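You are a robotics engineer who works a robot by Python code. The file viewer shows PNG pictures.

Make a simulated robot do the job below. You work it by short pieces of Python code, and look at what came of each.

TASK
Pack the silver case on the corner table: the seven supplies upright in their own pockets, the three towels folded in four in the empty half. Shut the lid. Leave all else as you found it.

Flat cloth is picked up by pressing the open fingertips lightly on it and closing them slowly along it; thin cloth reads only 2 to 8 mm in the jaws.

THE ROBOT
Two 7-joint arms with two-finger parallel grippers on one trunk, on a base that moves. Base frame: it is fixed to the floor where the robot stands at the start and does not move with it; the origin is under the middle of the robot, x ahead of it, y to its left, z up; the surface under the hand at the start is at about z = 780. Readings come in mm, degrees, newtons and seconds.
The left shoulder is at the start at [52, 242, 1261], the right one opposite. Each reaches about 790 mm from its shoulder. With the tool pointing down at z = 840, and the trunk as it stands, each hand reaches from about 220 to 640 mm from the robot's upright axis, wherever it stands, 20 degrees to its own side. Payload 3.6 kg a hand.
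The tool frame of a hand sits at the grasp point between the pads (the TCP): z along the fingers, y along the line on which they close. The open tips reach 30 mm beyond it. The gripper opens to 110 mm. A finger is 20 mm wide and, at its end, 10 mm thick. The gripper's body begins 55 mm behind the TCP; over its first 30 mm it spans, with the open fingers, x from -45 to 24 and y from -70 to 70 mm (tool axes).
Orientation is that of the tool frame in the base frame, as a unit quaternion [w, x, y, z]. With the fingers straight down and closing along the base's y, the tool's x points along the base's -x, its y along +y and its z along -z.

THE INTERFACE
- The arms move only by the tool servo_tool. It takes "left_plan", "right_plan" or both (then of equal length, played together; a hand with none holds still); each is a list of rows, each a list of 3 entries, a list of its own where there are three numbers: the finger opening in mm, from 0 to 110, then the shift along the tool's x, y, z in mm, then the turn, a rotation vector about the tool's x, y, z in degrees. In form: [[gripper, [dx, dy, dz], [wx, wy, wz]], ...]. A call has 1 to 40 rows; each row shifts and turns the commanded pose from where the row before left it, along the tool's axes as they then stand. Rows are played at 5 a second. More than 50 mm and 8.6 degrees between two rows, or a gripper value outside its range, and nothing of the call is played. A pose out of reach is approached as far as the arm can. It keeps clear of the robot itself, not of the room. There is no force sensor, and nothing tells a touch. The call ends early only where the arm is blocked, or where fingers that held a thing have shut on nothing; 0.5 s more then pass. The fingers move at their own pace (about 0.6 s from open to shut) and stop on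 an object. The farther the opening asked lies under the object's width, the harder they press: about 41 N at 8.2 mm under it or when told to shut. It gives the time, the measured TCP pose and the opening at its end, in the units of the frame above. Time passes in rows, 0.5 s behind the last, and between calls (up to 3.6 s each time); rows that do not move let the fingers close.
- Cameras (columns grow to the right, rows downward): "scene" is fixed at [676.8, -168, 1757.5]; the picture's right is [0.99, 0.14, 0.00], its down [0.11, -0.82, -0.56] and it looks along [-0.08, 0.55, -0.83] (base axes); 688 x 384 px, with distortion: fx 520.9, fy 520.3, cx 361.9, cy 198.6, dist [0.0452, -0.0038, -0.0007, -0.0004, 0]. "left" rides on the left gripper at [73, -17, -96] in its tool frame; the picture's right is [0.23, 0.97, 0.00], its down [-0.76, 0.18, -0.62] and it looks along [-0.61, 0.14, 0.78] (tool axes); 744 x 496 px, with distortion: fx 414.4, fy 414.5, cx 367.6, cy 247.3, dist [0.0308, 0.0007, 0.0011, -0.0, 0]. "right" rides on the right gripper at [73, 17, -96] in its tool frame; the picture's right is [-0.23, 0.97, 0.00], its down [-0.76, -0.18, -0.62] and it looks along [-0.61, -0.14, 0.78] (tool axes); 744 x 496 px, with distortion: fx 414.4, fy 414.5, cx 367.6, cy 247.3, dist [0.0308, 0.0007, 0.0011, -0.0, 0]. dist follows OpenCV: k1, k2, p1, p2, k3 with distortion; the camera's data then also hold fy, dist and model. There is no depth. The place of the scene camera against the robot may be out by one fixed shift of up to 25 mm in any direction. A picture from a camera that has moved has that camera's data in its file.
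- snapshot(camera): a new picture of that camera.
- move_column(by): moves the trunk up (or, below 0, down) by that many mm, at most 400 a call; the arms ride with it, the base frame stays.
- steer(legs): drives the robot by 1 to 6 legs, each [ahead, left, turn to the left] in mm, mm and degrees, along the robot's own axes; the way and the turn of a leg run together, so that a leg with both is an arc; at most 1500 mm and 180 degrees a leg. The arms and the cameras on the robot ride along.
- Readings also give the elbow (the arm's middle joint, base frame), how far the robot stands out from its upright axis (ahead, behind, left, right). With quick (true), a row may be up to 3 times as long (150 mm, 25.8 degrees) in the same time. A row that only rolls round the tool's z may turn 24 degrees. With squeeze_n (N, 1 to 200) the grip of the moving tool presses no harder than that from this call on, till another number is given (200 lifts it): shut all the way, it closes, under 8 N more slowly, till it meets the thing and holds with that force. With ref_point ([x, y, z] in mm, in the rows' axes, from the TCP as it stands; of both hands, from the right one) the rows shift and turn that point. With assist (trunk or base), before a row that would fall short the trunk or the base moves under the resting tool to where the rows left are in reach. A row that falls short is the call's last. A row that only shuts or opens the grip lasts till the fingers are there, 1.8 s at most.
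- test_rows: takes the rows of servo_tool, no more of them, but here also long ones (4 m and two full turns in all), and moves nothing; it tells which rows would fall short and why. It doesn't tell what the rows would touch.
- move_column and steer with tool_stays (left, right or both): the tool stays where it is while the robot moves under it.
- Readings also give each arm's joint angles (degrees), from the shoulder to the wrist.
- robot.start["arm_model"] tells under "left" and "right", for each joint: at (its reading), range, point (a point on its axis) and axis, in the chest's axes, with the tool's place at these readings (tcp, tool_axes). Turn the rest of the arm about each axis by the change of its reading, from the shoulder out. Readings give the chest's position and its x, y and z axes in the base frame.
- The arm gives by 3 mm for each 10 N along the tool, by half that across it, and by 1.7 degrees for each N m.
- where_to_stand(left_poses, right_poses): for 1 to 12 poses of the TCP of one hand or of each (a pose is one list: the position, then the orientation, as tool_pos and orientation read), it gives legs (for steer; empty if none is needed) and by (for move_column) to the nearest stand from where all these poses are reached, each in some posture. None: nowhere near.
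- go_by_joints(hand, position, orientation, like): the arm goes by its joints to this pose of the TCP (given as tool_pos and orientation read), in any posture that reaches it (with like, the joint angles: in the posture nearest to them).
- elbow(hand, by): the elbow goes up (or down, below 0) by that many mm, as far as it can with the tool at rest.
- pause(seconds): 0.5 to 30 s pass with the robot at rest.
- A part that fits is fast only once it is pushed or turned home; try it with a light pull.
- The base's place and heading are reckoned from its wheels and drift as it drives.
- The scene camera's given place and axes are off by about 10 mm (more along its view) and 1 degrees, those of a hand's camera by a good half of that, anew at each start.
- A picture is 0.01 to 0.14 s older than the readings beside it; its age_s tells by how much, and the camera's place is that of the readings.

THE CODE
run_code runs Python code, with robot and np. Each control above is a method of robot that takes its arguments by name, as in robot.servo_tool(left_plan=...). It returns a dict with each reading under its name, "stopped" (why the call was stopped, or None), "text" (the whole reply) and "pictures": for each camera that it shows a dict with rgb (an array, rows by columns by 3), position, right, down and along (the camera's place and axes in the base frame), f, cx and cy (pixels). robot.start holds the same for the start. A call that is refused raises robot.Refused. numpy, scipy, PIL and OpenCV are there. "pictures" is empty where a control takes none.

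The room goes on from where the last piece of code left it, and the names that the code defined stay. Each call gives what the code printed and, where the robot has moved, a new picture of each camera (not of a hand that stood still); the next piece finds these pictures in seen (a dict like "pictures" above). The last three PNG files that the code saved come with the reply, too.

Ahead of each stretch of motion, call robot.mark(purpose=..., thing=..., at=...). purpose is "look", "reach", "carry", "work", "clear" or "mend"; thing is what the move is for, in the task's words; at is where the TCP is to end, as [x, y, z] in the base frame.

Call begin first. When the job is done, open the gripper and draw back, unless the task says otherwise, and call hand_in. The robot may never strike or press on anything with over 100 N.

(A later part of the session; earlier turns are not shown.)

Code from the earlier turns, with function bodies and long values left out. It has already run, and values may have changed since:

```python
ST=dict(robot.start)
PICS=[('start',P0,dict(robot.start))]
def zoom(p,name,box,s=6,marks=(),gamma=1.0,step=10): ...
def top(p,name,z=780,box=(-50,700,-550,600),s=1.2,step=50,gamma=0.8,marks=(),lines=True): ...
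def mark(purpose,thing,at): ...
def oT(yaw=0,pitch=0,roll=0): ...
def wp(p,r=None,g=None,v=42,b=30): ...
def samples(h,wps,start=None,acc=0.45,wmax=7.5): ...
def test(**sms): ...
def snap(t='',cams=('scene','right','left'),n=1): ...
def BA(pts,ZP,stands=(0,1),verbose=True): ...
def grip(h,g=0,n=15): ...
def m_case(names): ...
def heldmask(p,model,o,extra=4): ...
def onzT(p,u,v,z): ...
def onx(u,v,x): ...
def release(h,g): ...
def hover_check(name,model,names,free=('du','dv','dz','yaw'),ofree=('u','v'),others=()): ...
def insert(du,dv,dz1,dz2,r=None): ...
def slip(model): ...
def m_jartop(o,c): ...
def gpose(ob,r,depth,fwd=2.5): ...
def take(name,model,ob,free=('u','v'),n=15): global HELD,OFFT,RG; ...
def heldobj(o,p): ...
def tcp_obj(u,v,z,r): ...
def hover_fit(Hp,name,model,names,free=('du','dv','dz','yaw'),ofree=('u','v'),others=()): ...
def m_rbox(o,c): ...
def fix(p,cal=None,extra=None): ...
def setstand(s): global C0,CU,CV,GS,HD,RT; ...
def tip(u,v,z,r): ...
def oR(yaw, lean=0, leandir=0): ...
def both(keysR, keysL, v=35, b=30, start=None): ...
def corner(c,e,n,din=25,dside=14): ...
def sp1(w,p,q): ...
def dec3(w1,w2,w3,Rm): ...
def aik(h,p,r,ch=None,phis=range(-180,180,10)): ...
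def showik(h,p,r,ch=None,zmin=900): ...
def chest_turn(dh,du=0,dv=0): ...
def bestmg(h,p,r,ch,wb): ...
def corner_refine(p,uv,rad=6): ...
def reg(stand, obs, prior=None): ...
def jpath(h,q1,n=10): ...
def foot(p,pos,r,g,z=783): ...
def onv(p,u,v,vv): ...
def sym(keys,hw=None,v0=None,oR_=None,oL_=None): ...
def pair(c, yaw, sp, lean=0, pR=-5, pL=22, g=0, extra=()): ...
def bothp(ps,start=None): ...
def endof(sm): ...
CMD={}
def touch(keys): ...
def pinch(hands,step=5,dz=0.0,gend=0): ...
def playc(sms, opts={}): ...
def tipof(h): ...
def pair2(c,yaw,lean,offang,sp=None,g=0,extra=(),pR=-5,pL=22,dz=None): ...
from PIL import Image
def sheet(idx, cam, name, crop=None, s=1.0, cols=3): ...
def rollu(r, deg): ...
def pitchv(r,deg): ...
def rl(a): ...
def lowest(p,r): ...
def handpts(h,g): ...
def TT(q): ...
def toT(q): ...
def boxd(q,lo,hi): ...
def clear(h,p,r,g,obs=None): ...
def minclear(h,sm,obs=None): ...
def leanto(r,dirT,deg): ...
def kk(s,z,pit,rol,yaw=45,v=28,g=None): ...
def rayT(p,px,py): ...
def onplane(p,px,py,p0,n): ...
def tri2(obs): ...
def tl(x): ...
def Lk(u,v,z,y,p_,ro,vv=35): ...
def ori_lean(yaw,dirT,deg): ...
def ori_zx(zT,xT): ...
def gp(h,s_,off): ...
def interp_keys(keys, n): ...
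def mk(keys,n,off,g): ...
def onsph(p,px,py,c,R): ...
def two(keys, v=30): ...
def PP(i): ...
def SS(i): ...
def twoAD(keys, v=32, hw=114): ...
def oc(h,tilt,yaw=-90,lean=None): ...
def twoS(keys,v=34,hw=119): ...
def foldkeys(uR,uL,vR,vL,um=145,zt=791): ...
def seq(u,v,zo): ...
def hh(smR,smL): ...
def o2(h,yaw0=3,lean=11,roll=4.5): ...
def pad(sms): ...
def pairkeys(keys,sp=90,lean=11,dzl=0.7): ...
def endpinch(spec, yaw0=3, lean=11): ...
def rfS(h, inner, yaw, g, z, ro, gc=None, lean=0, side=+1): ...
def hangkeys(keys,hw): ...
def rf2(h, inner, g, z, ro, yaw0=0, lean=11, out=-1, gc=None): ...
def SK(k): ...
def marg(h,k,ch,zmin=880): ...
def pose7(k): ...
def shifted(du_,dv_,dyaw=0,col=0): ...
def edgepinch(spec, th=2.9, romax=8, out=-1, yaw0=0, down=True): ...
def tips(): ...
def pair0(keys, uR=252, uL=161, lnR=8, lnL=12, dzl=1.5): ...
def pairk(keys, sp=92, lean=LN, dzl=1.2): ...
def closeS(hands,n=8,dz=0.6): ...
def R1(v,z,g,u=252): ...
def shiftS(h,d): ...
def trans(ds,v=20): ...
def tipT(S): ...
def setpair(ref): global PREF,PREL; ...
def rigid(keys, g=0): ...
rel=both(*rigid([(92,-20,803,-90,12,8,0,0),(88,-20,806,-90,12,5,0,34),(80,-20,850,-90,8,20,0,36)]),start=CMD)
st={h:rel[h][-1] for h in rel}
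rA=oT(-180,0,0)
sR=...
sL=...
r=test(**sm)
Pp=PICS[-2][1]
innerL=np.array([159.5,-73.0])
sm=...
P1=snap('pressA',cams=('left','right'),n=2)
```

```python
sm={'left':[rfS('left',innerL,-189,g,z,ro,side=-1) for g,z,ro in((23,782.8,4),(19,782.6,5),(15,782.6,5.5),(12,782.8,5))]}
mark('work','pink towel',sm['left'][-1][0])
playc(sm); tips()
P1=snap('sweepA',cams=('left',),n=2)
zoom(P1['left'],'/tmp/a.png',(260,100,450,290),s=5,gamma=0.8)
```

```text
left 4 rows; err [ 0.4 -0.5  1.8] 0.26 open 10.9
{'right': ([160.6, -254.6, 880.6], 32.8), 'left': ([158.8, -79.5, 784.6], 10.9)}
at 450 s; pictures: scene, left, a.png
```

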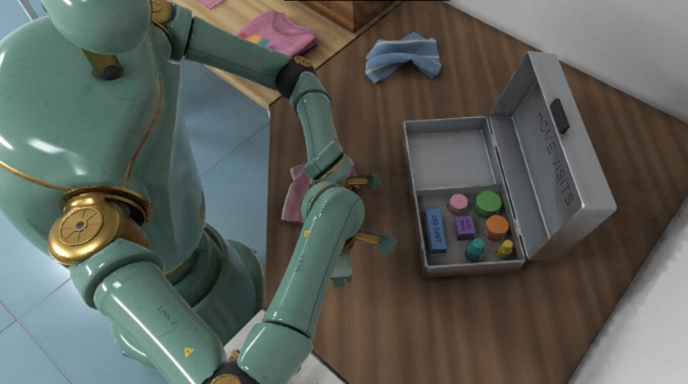

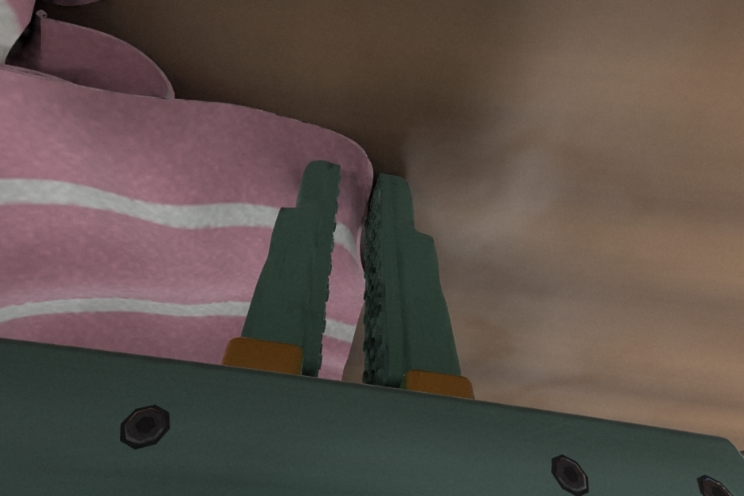

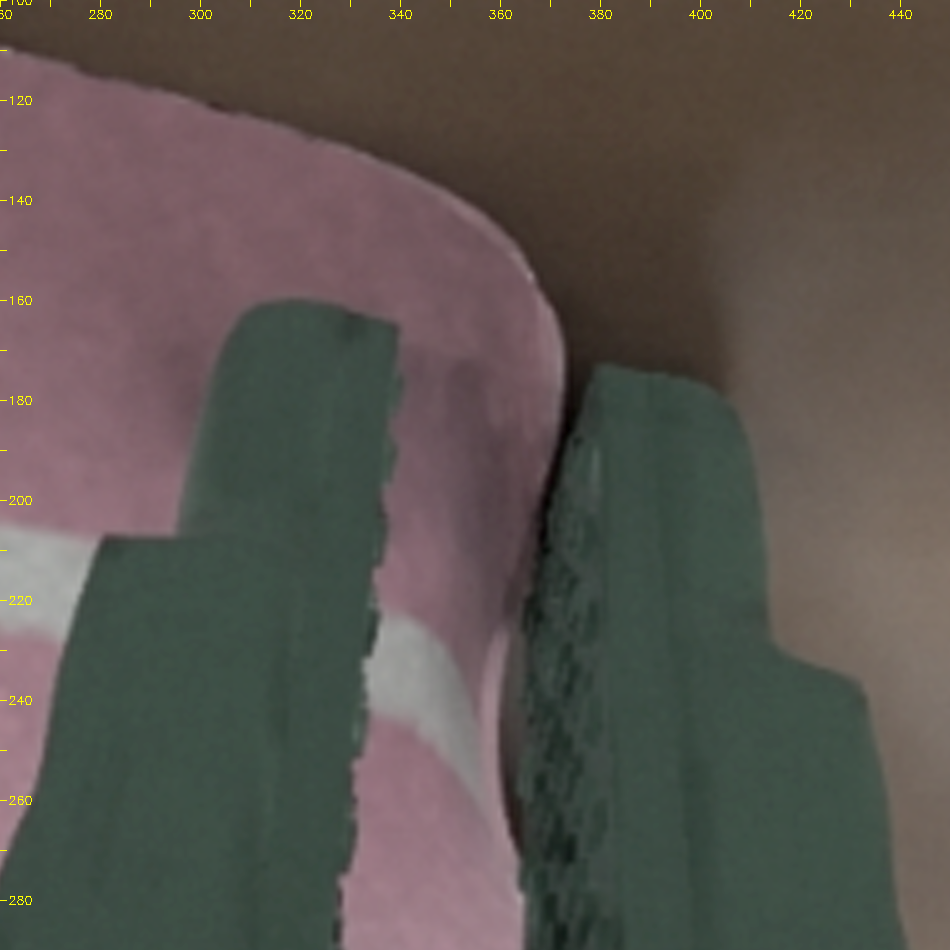

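```python
sm={'left':[rfS('left',innerL,-189,12,783.6,1.5,side=-1),rfS('left',innerL,-189,7,784.4,-1,gc=0,side=-1),rfS('left',innerL,-189,4,785.0,-1,gc=0,side=-1),rfS('left',innerL,-189,4,785.4,-1,gc=0,side=-1),rfS('left',innerL,-189,4,785.4,-1,gc=0,side=-1)]}
playc(sm); tips()
if 1.5<ST['left_opening']<4:
    sL=samples('left',[wp(tip(159,-72,815,oT(-186)),oT(-186),0,v=15,b=15),wp(tip(150,-20,880,oT(-150)),oT(-150),0,v=25,b=30),wp(tip(150,65,900,oT(-115)),oT(-115),0,v=25)],start=CMD['left'])
    sR=samples('right',[wp(tip(160,-130,850,rA),rA,32,v=16)],start=CMD['right']); sR=[CMD['right']]*(len(sL)-len(sR))+sR
    sm={'right':sR,'left':sL}; r=test(**sm); print(hh(sR,sL))
    if 'every row' in r['text'] and min(hh(sR,sL))>18:
        mark('work','pink towel',sL[-1][0])
        playc(sm); tips()
        P1=snap('liftA',n=2)
        a=top(P1['right'],None,z=783,box=(40,260,-160,60),s=4,step=20); Image.fromarray(a).save('/tmp/a.png')
```

```text
left 5 rows; err [-0.  -0.4  1.2] 0.28 open 2.3
{'right': ([160.5, -254.7, 880.3], 32.8), 'left': ([159.0, -75.3, 786.6], 2.3)}
14 rows; test: every row is in reach
[51, 45, 46, 53, 59, 56, 49, 46, 46, 49, 54, 59, 60, 56]
right 14 rows; err [0.3 0.9 1.3] 0.25 open 32.8
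left 14 rows; err [ 0.4 -0.3  0.9] 0.17 open 2.0
{'right': ([160.1, -129.1, 851.3], 32.8), 'left': ([150.3, 64.6, 900.9], 2.0)}
at 454 s; pictures: scene, right, left, a.png
```

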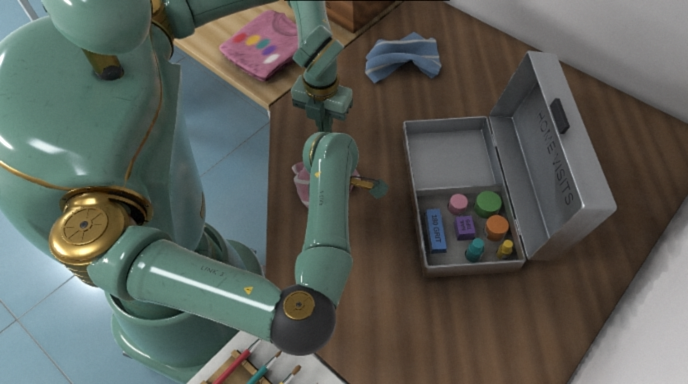

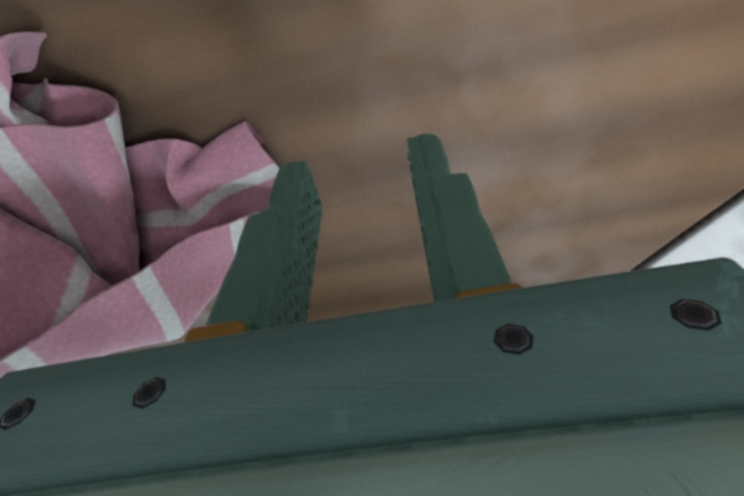

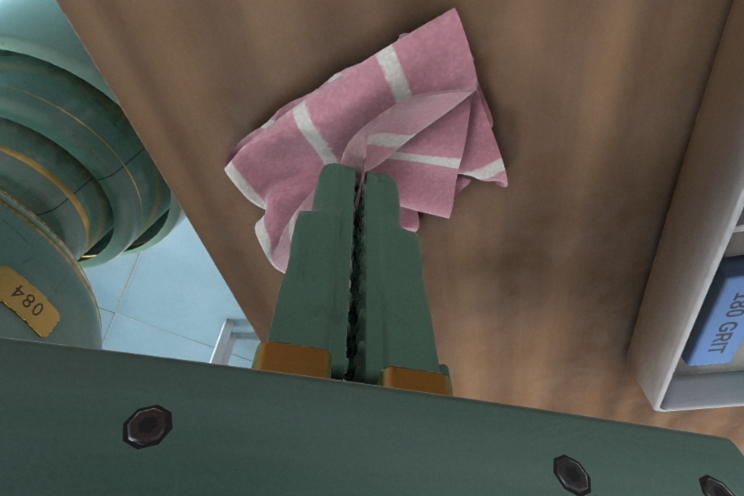

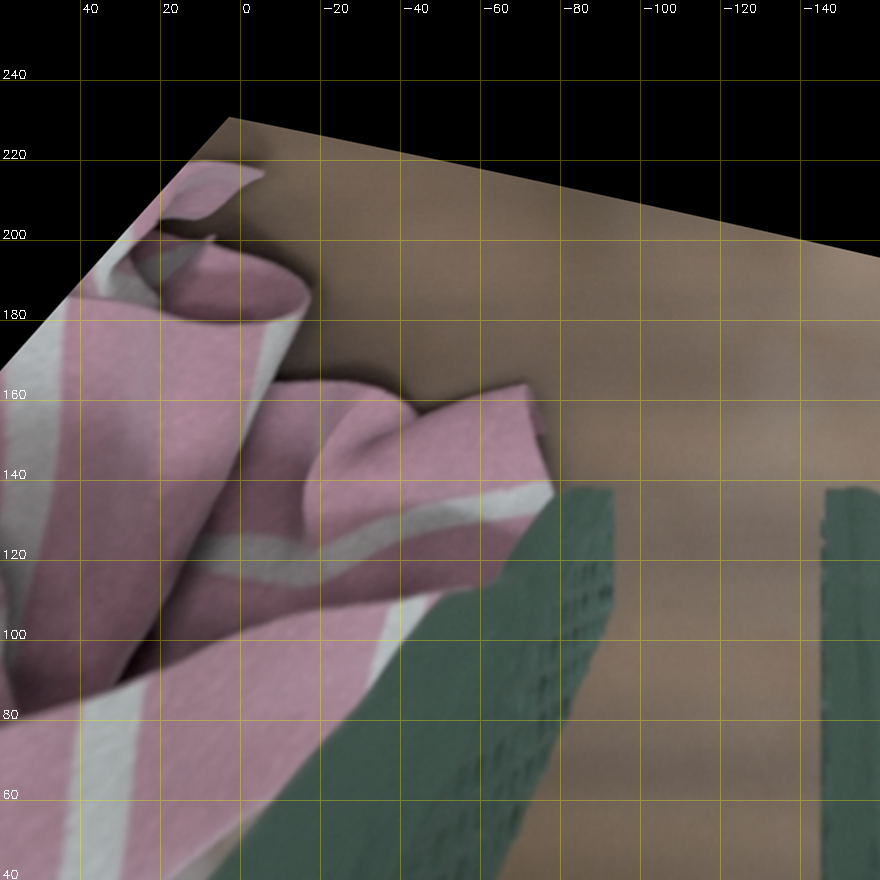

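```python
zoom(P1['right'],'/tmp/a.png',(130,90,310,250),s=6,gamma=0.7); zoom(P1['left'],'/tmp/b.png',(300,60,520,280),s=4.5,gamma=0.7)
```

```text
at 454 s; pictures: a.png, b.png
```

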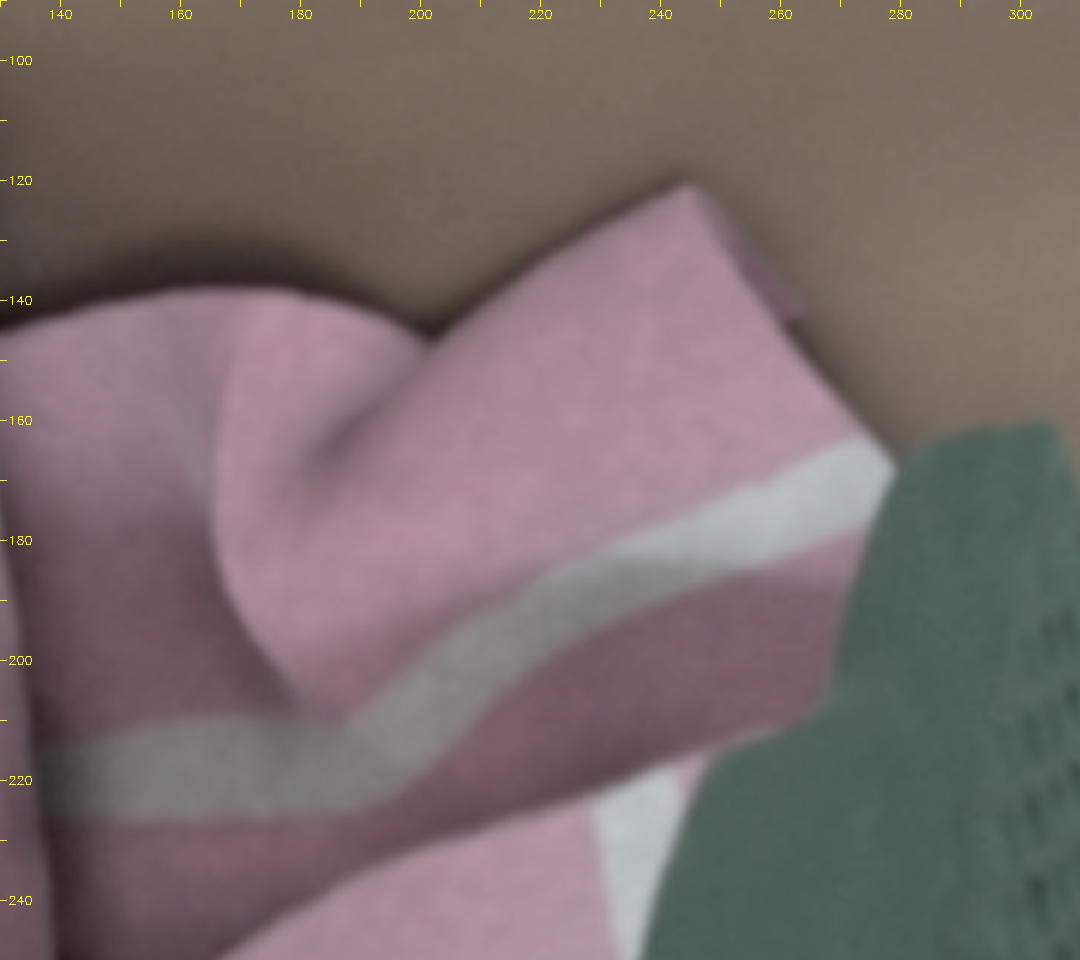

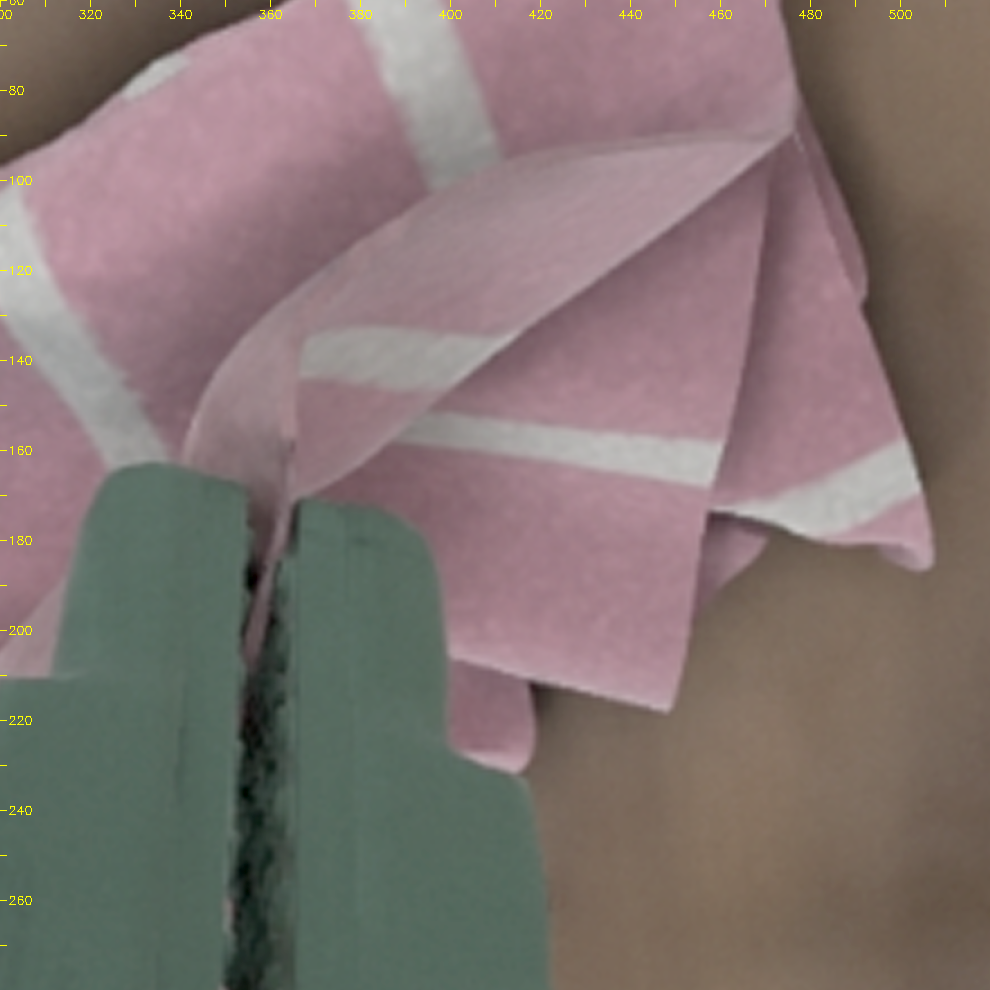

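```python
eB=np.array([-np.sin(np.radians(11)),np.cos(np.radians(11))])
innerR=np.array([138.5,-77.5])+19*eB; print(innerR)
def F(yw,g,z,ro,gc=None,d=(0,0)): return rfS('right',innerR+np.array(d),yw,g,z,ro,gc=gc,side=-1)
sm={'right':[F(-178,32,845,0,d=(20,-45)),F(-174,31,830,1,d=(10,-25)),F(-170,30,811,2,d=(3,-8)),F(-169,28,795,2.5),F(-169,28,786,2.5),F(-169,28,782.5,2.5),F(-169,28,780.2,2.5)]}
print(hh(sm['right'],[CMD['left']])); r=test(**sm)
mark('reach','pink towel',sm['right'][-1][0])
playc(sm); tips()
P1=snap('pressB',cams=('right',),n=2)
zoom(P1['right'],'/tmp/a.png',(230,50,470,270),s=4,gamma=0.8)
```

```text
[134.9 -58.8]
[47, 38, 41, 48, 49, 49, 49]
7 rows; test: every row is in reach
right 7 rows; err [0.1 0.9 2.5] 0.12 open 29.6
{'right': ([137.7, -71.7, 782.7], 29.6), 'left': ([150.3, 64.7, 900.9], 2.0)}
at 456 s; pictures: scene, right, a.png
```

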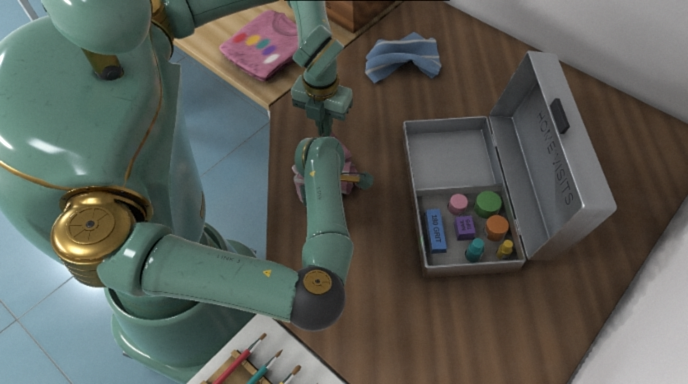

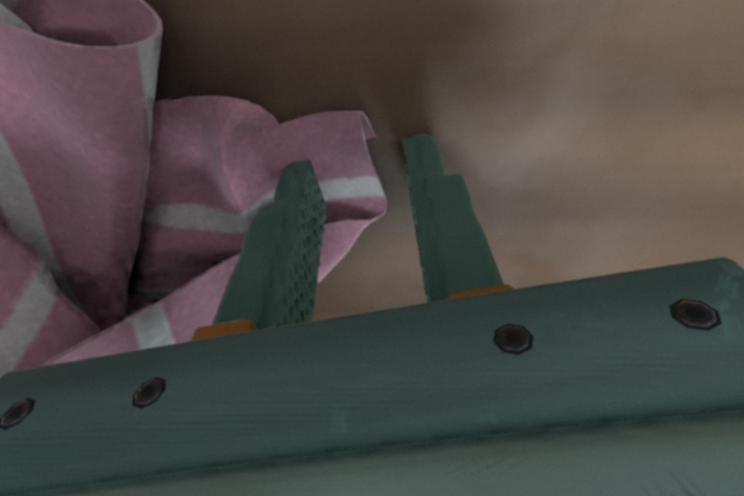

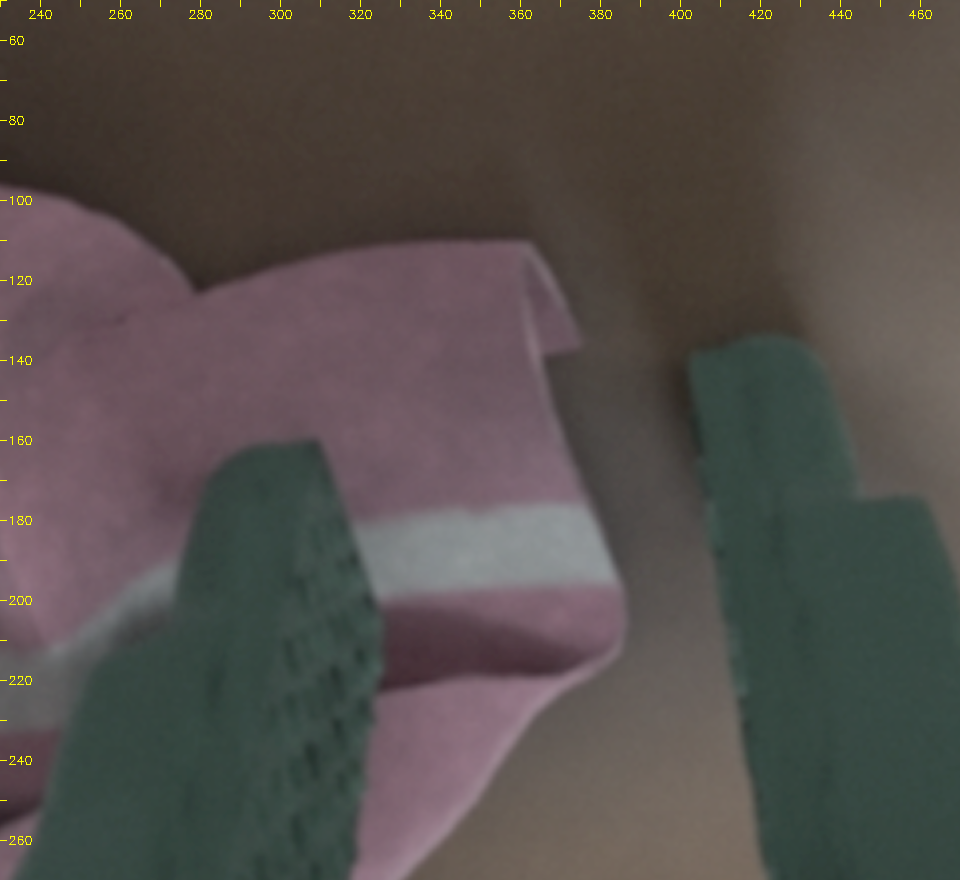

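```python
sm={'right':[F(-169,g,780.2,ro) for g,ro in((24,3),(20,3.5),(16,4),(12,4.5))]}
mark('work','pink towel',sm['right'][-1][0])
playc(sm); tips()
P1=snap('sweepB',cams=('right',),n=2)
zoom(P1['right'],'/tmp/a.png',(250,70,450,270),s=4.5,gamma=0.8)
```

```text
right 4 rows; err [0.6 0.9 2.7] 0.43 open 11.3
{'right': ([136.8, -63.9, 782.9], 11.3), 'left': ([150.2, 64.5, 900.9], 2.0)}
at 457 s; pictures: scene, right, a.png
```

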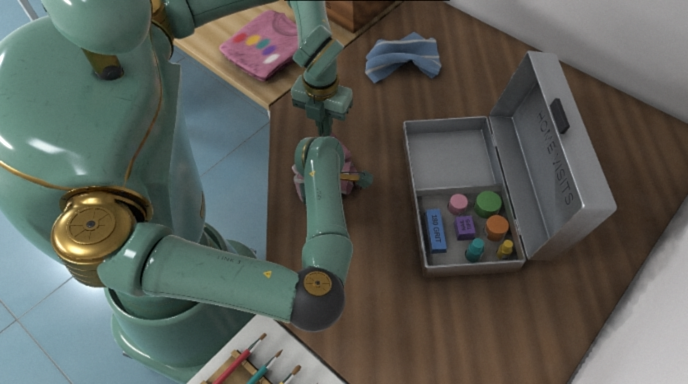

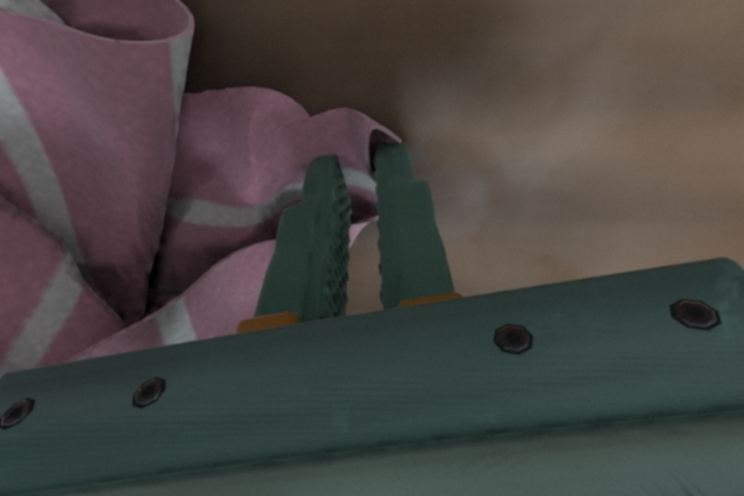

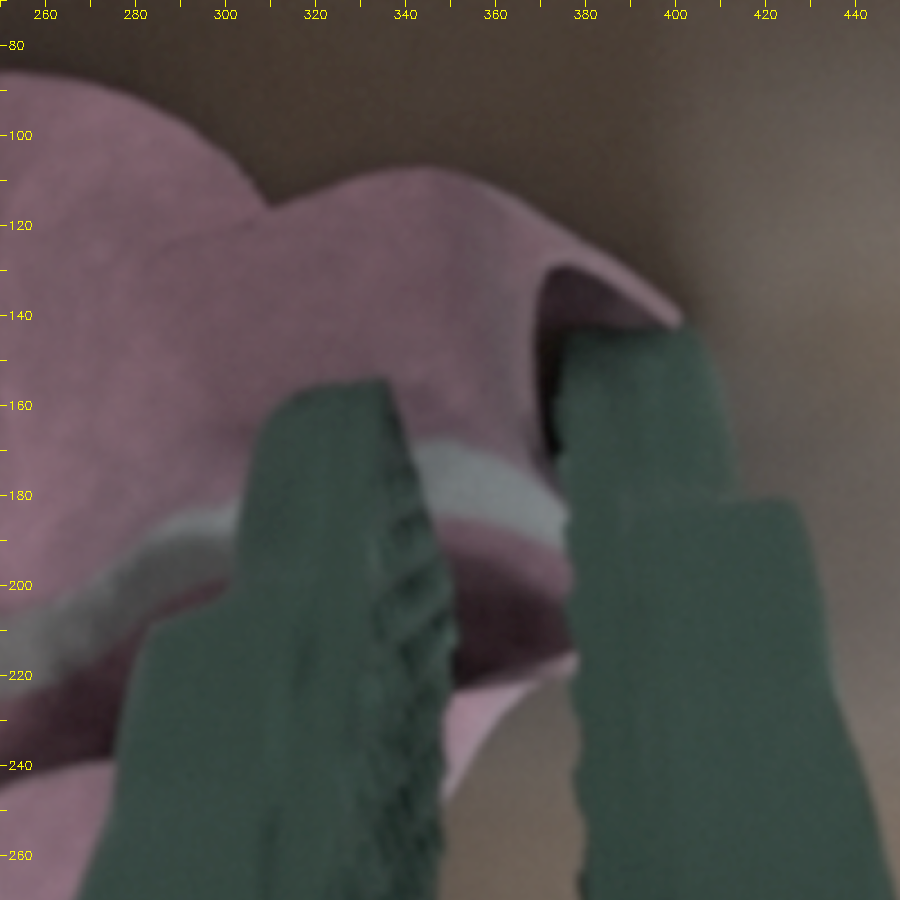

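```python
sm={'right':[F(-169,7,781.2,3,gc=0),F(-169,4,782.2,1,gc=0),F(-169,4,782.6,0,gc=0),F(-169,4,782.6,0,gc=0)]}
playc(sm); tips()
rRo=oT(-270,0,0); rLo=oT(-90,0,0)
wR=[((136,-62,825),oT(-178),0,18,15),((150,-100,930),oT(-230),0,30),((190,-122,1050),rRo,0,30),((280,-123,1060),rRo,0,22)]
wL=[((150,68,915),oT(-112),0),((160,78,975),oT(-98),0),((190,84,1051),rLo,0),((280,84,1060.7),rLo,0)]
sm=both(wR,wL,start=CMD); r=test(**sm); print([round(np.linalg.norm(tipT(a)-tipT(b))) for a,b in zip(sm['right'],sm['left'])],min(hh(sm['right'],sm['left'])))
if 1.5<ST['right_opening']<4 and 'every row' in r['text']:
    mark('work','pink towel',sm['right'][-1][0])
    playc(sm); tips()
    P1=snap('hang_AB',n=1)
    zoom(P1['scene'],'/tmp/a.png',(300,30,460,280),s=4,gamma=0.8)
```

```text
right 4 rows; err [-0.3  1.   1.4] 0.19 open 2.0
{'right': ([135.1, -59.8, 784.0], 2.0), 'left': ([150.4, 64.7, 900.9], 2.0)}
21 rows; test: every row is in reach
[170, 165, 160, 160, 162, 165, 169, 172, 177, 180, 185, 189, 193, 197, 201, 204, 206, 206, 207, 207, 207] 32
right 21 rows; err [0.7 1.1 0.4] 0.13 open 2.0
left 21 rows; err [0.1 0.4 0.5] 0.17 open 2.0
{'right': ([280.7, -121.9, 1060.4], 2.0), 'left': ([280.1, 84.4, 1061.2], 2.0)}
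at 464 s; pictures: scene, right, left, a.png
```

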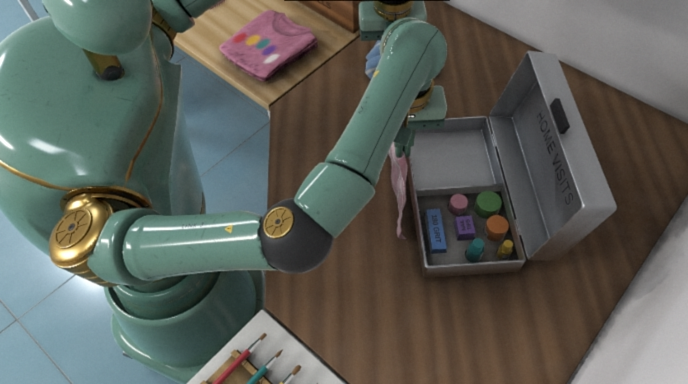

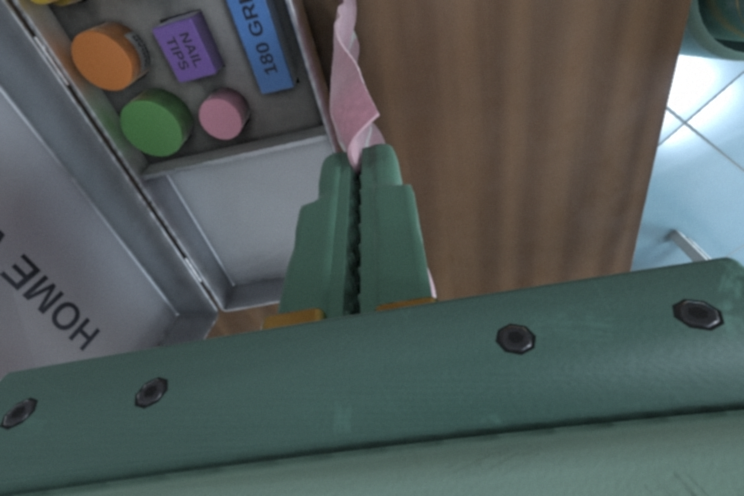

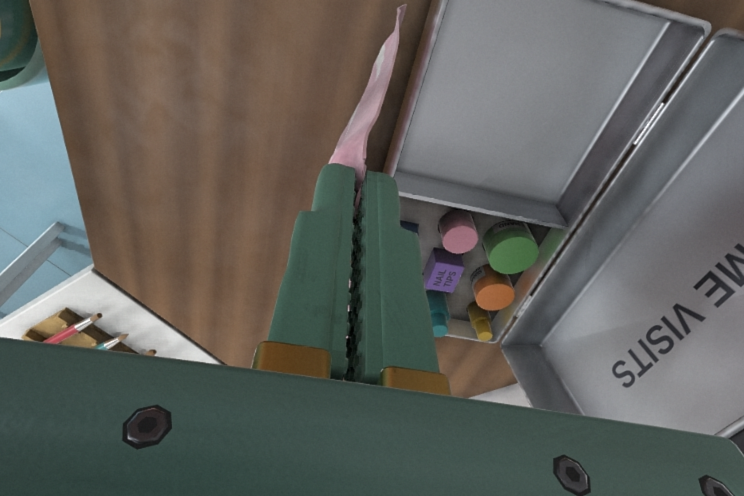

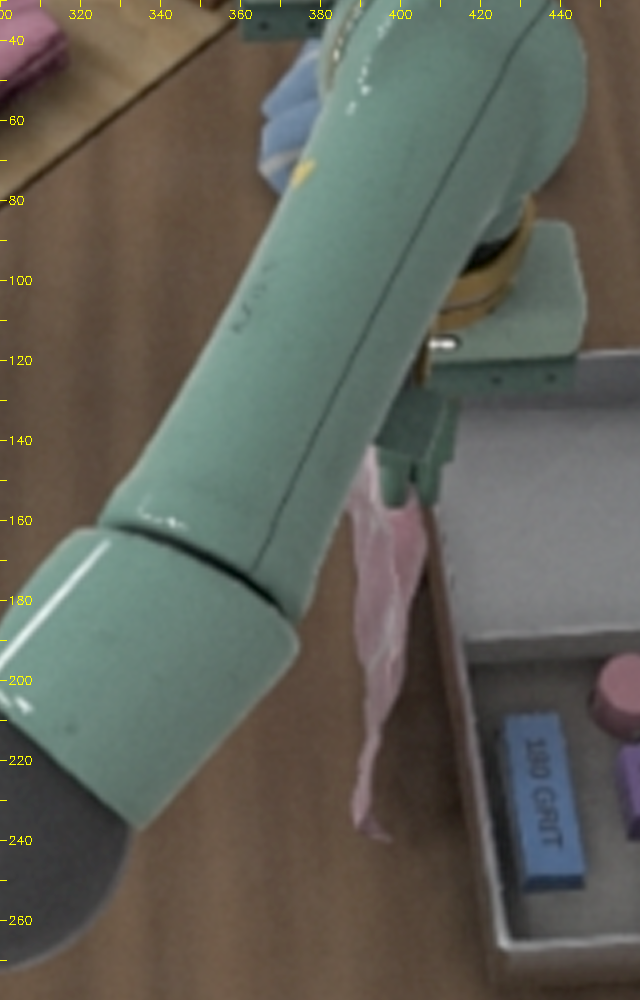

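```python
def two(keys,vR,vL,rR=None,rL=None):
    wR=[];wL=[]
    for k in keys:
        u,z=k[:2]; tl=k[2] if len(k)>2 else 0; vv=k[3] if len(k)>3 else 32; g=k[4] if len(k)>4 else 0; bl=k[5] if len(k)>5 else 30
        wR.append(((u,vR,z),leanto(rR or rRo,[1,0,0],tl),g,vv,bl)); wL.append(((u,vL,z+0.7),leanto(rL or rLo,[1,0,0],tl),g,vv,bl))
    return wR,wL
sm=both(*two([(272,1042,0,20),(240,1015,0,26),(74,850,0,34)],-124,85),start=CMD)
r=test(**sm)
if 'every row' in r['text']:
    playc(sm)
    P1=snap('laid5',n=2)
    a=top(P1['scene'],None,z=782,box=(0,340,-220,150),s=2.2,step=20); Image.fromarray(a).save('/tmp/a.png')
    a=top(P1['left'],None,z=782,box=(0,340,-220,150),s=2.2,step=20); Image.fromarray(a).save('/tmp/b.png')
    a=top(P1['right'],None,z=782,box=(0,340,-220,150),s=2.2,step=20); Image.fromarray(a).save('/tmp/c.png')
```

```text
12 rows; test: every row is in reach
right 12 rows; err [-0.4  1.   0.6] 0.17 open 2.0
left 12 rows; err [0.1 0.  0.2] 0.21 open 2.0
at 468 s; pictures: scene, right, left, a.png, b.png, c.png
```

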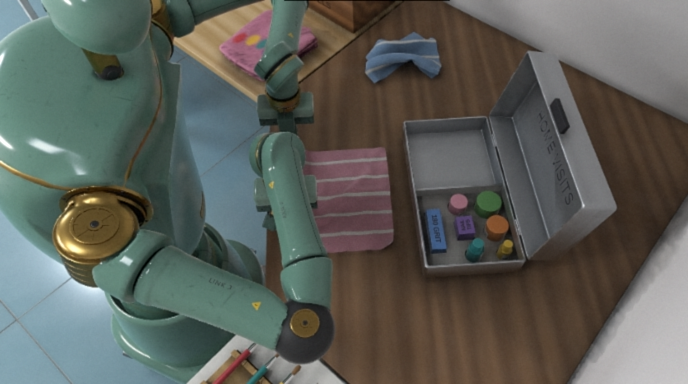

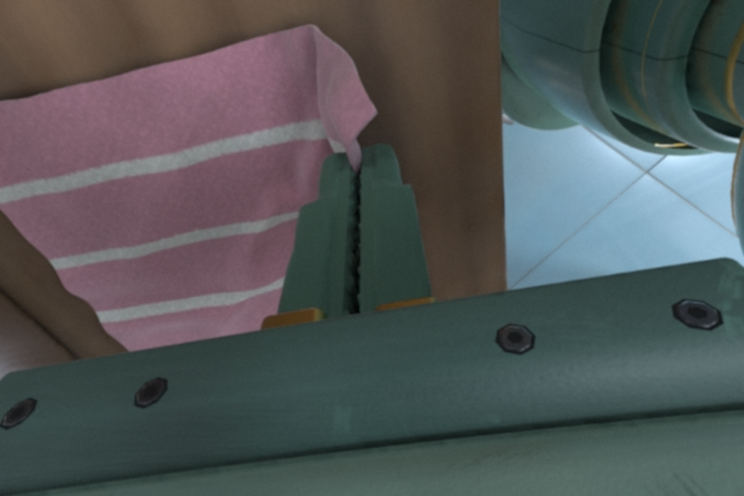

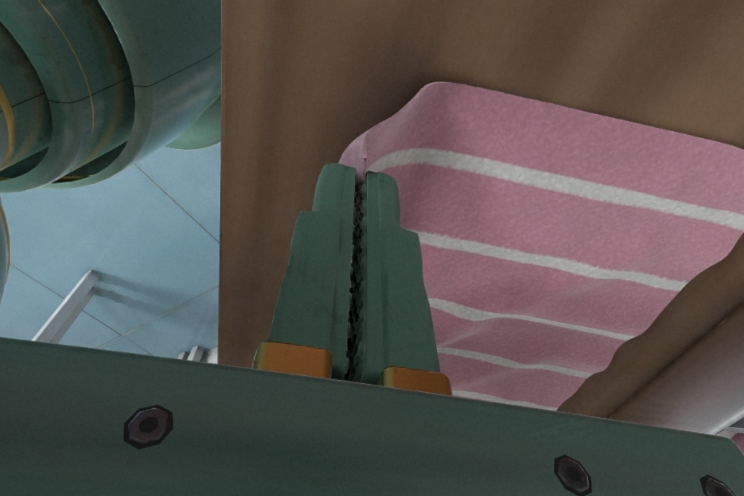

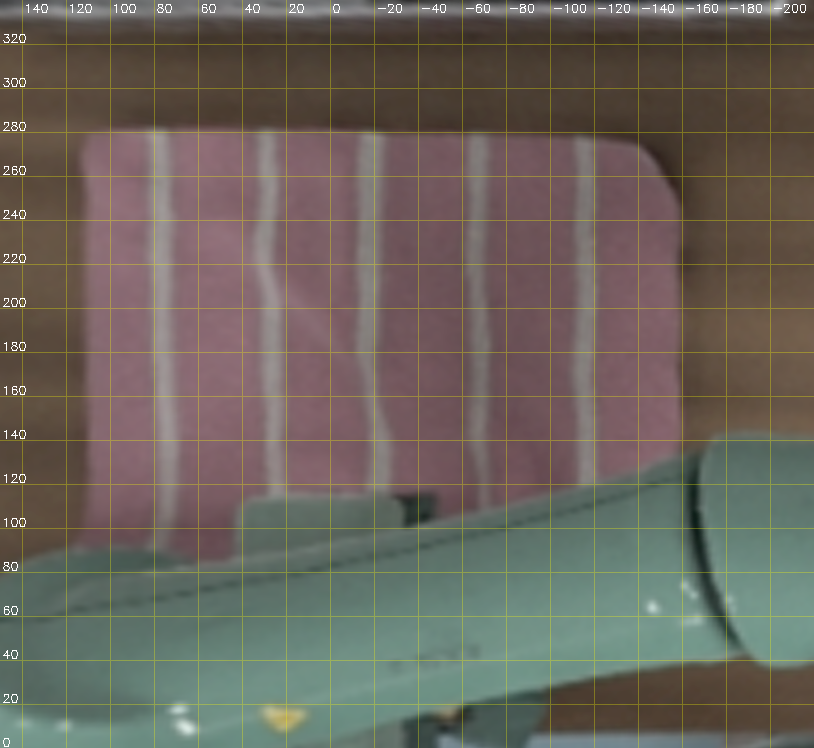

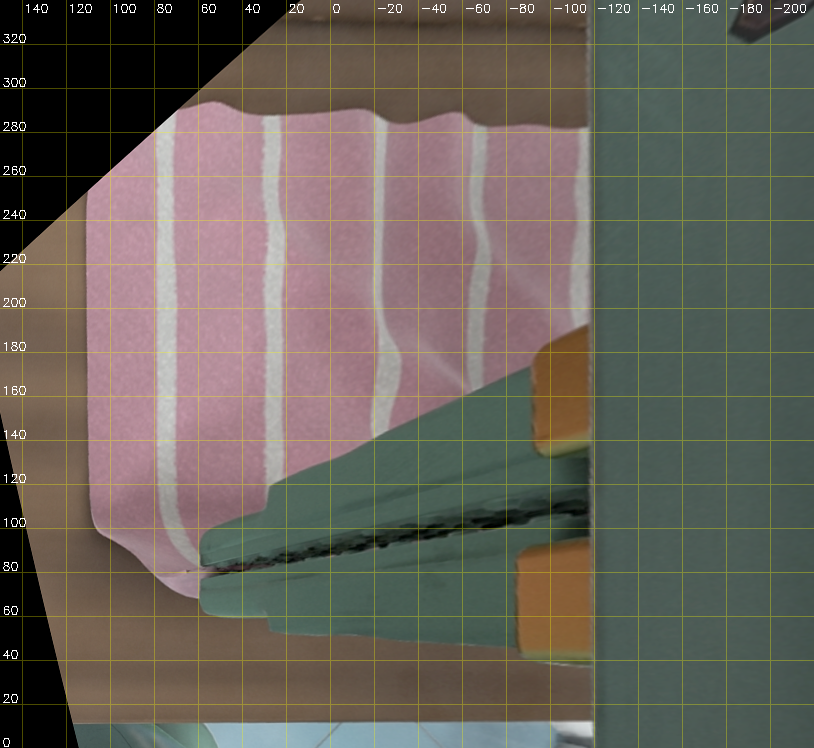

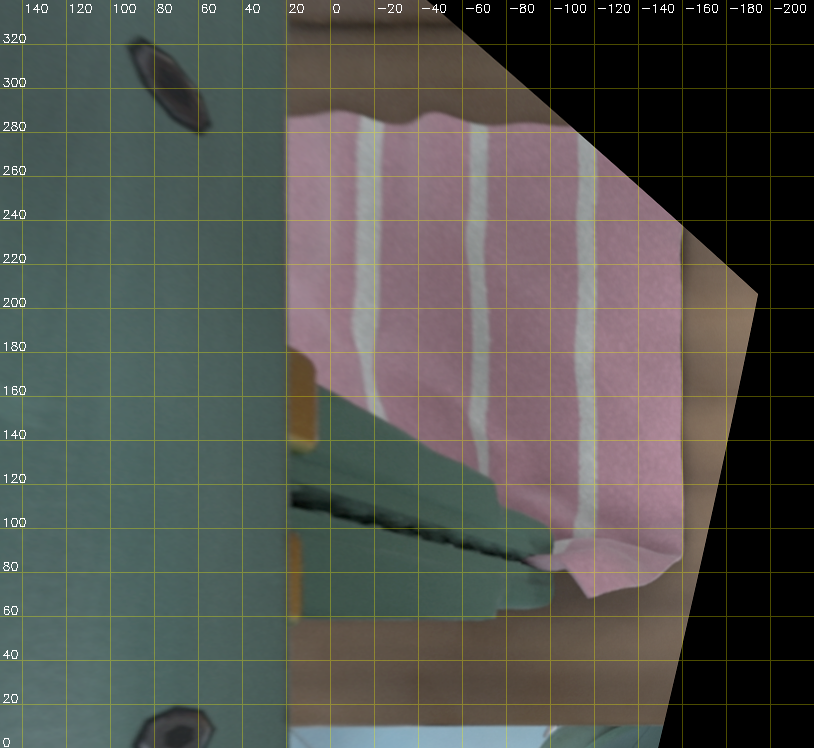

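```python
Ps=snap('laid5s',cams=('scene',),n=8)
a=zoom(Ps['scene'],None,(360,220,410,265),s=14,gamma=0.7); b=zoom(PICS[-3][1]['scene'],None,(370,210,420,255),s=14,gamma=0.7)
Image.fromarray(np.hstack([a,b])).save('/tmp/a.png'); print(PICS[-3][0])
zoom(PICS[-3][1]['right'],'/tmp/b.png',(300,0,420,180),s=5,gamma=0.8)
for v in (-150,-140): print(onv(PICS[-3][1]['scene'],390,238,v),onv(PICS[-3][1]['scene'],398,240,v))
```

```text
hang_AB
[ 266.  -150.   812.4] [ 283.3 -150.   801.4]
[ 268.  -140.   793.5] [ 285.6 -140.   782.3]
at 468 s; pictures: a.png, b.png
```

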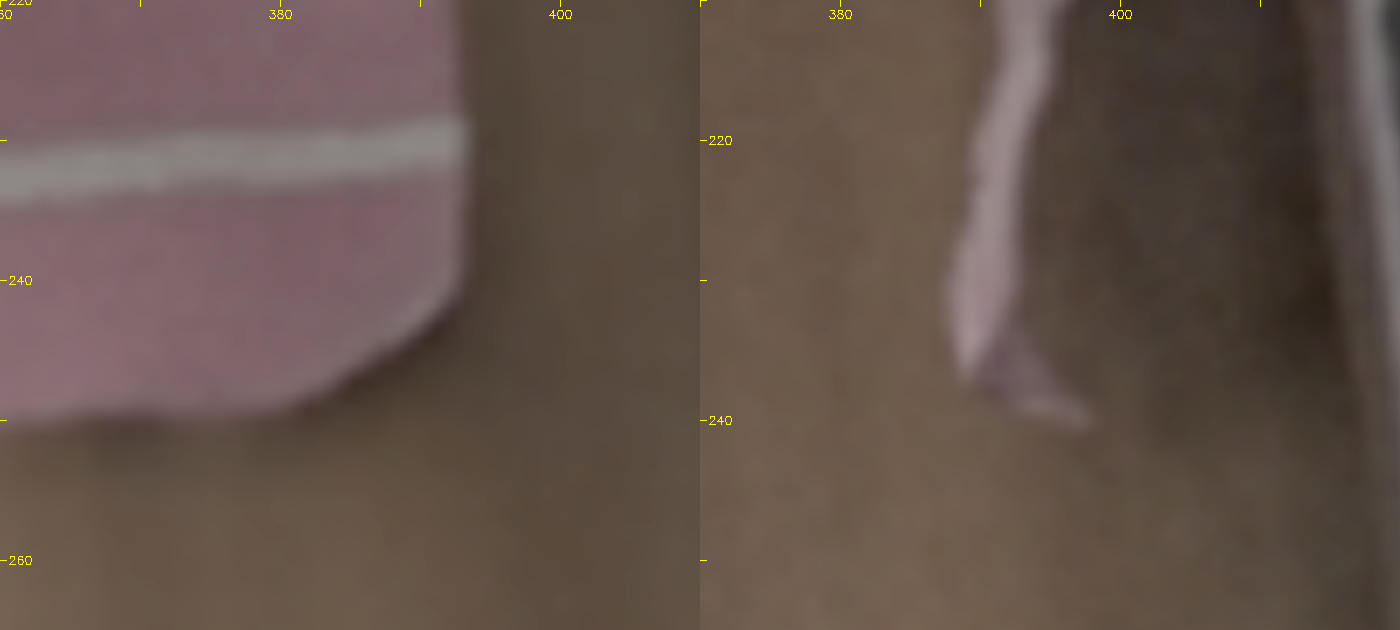

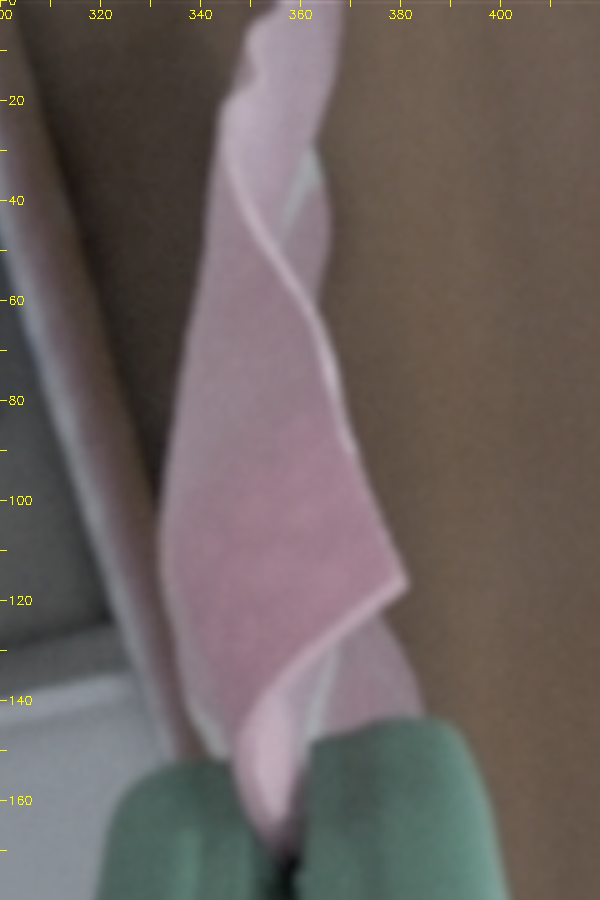

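```python
r1R=leanto(rRo,[1,0,0],6); r1L=leanto(rLo,[1,0,0],6)
wR=[((152,-120,874),rRo,0,32),((240,-118,825),rRo,0,28),((259,-118,793),r1R,0,12)]
wL=[((155,89,874.7),rLo,0,32),((246,91,825.7),rLo,0,28),((265,91,793.7),r1L,0,12)]
sm=both(wR,wL,start=CMD)
r=test(**sm); print(minclear('right',sm['right']),minclear('left',sm['left']))
if 'every row' in r['text']:
    mark('work','pink towel',sm['right'][-1][0])
    playc(sm)
    P1=snap('fold1_c',n=2)
    a=top(P1['left'],None,z=783,box=(120,330,-40,150),s=4,step=10); Image.fromarray(a).save('/tmp/b.png')
    a=top(P1['right'],None,z=783,box=(120,330,-190,0),s=4,step=10); Image.fromarray(a).save('/tmp/c.png')
```

```text
12 rows; test: every row is in reach
{'front': (41, 11), 'left': (218, 11), 'back': (187, 11), 'div': (55, 11), 'sup': (40, 11), 'tall': (73, 11), 'lid': (194, 11), 'table': (10, 11)} {'front': (39, 11), 'left': (49, 11), 'back': (182, 11), 'div': (99, 11), 'sup': (104, 11), 'tall': (221, 11), 'lid': (188, 11), 'table': (11, 11)}
right 12 rows; err [-0.3  0.3  0.1] 0.45 open 2.0
left 12 rows; err [ 1.1 -0.1 -0.2] 0.15 open 2.0
at 471 s; pictures: scene, right, left, b.png, c.png
```

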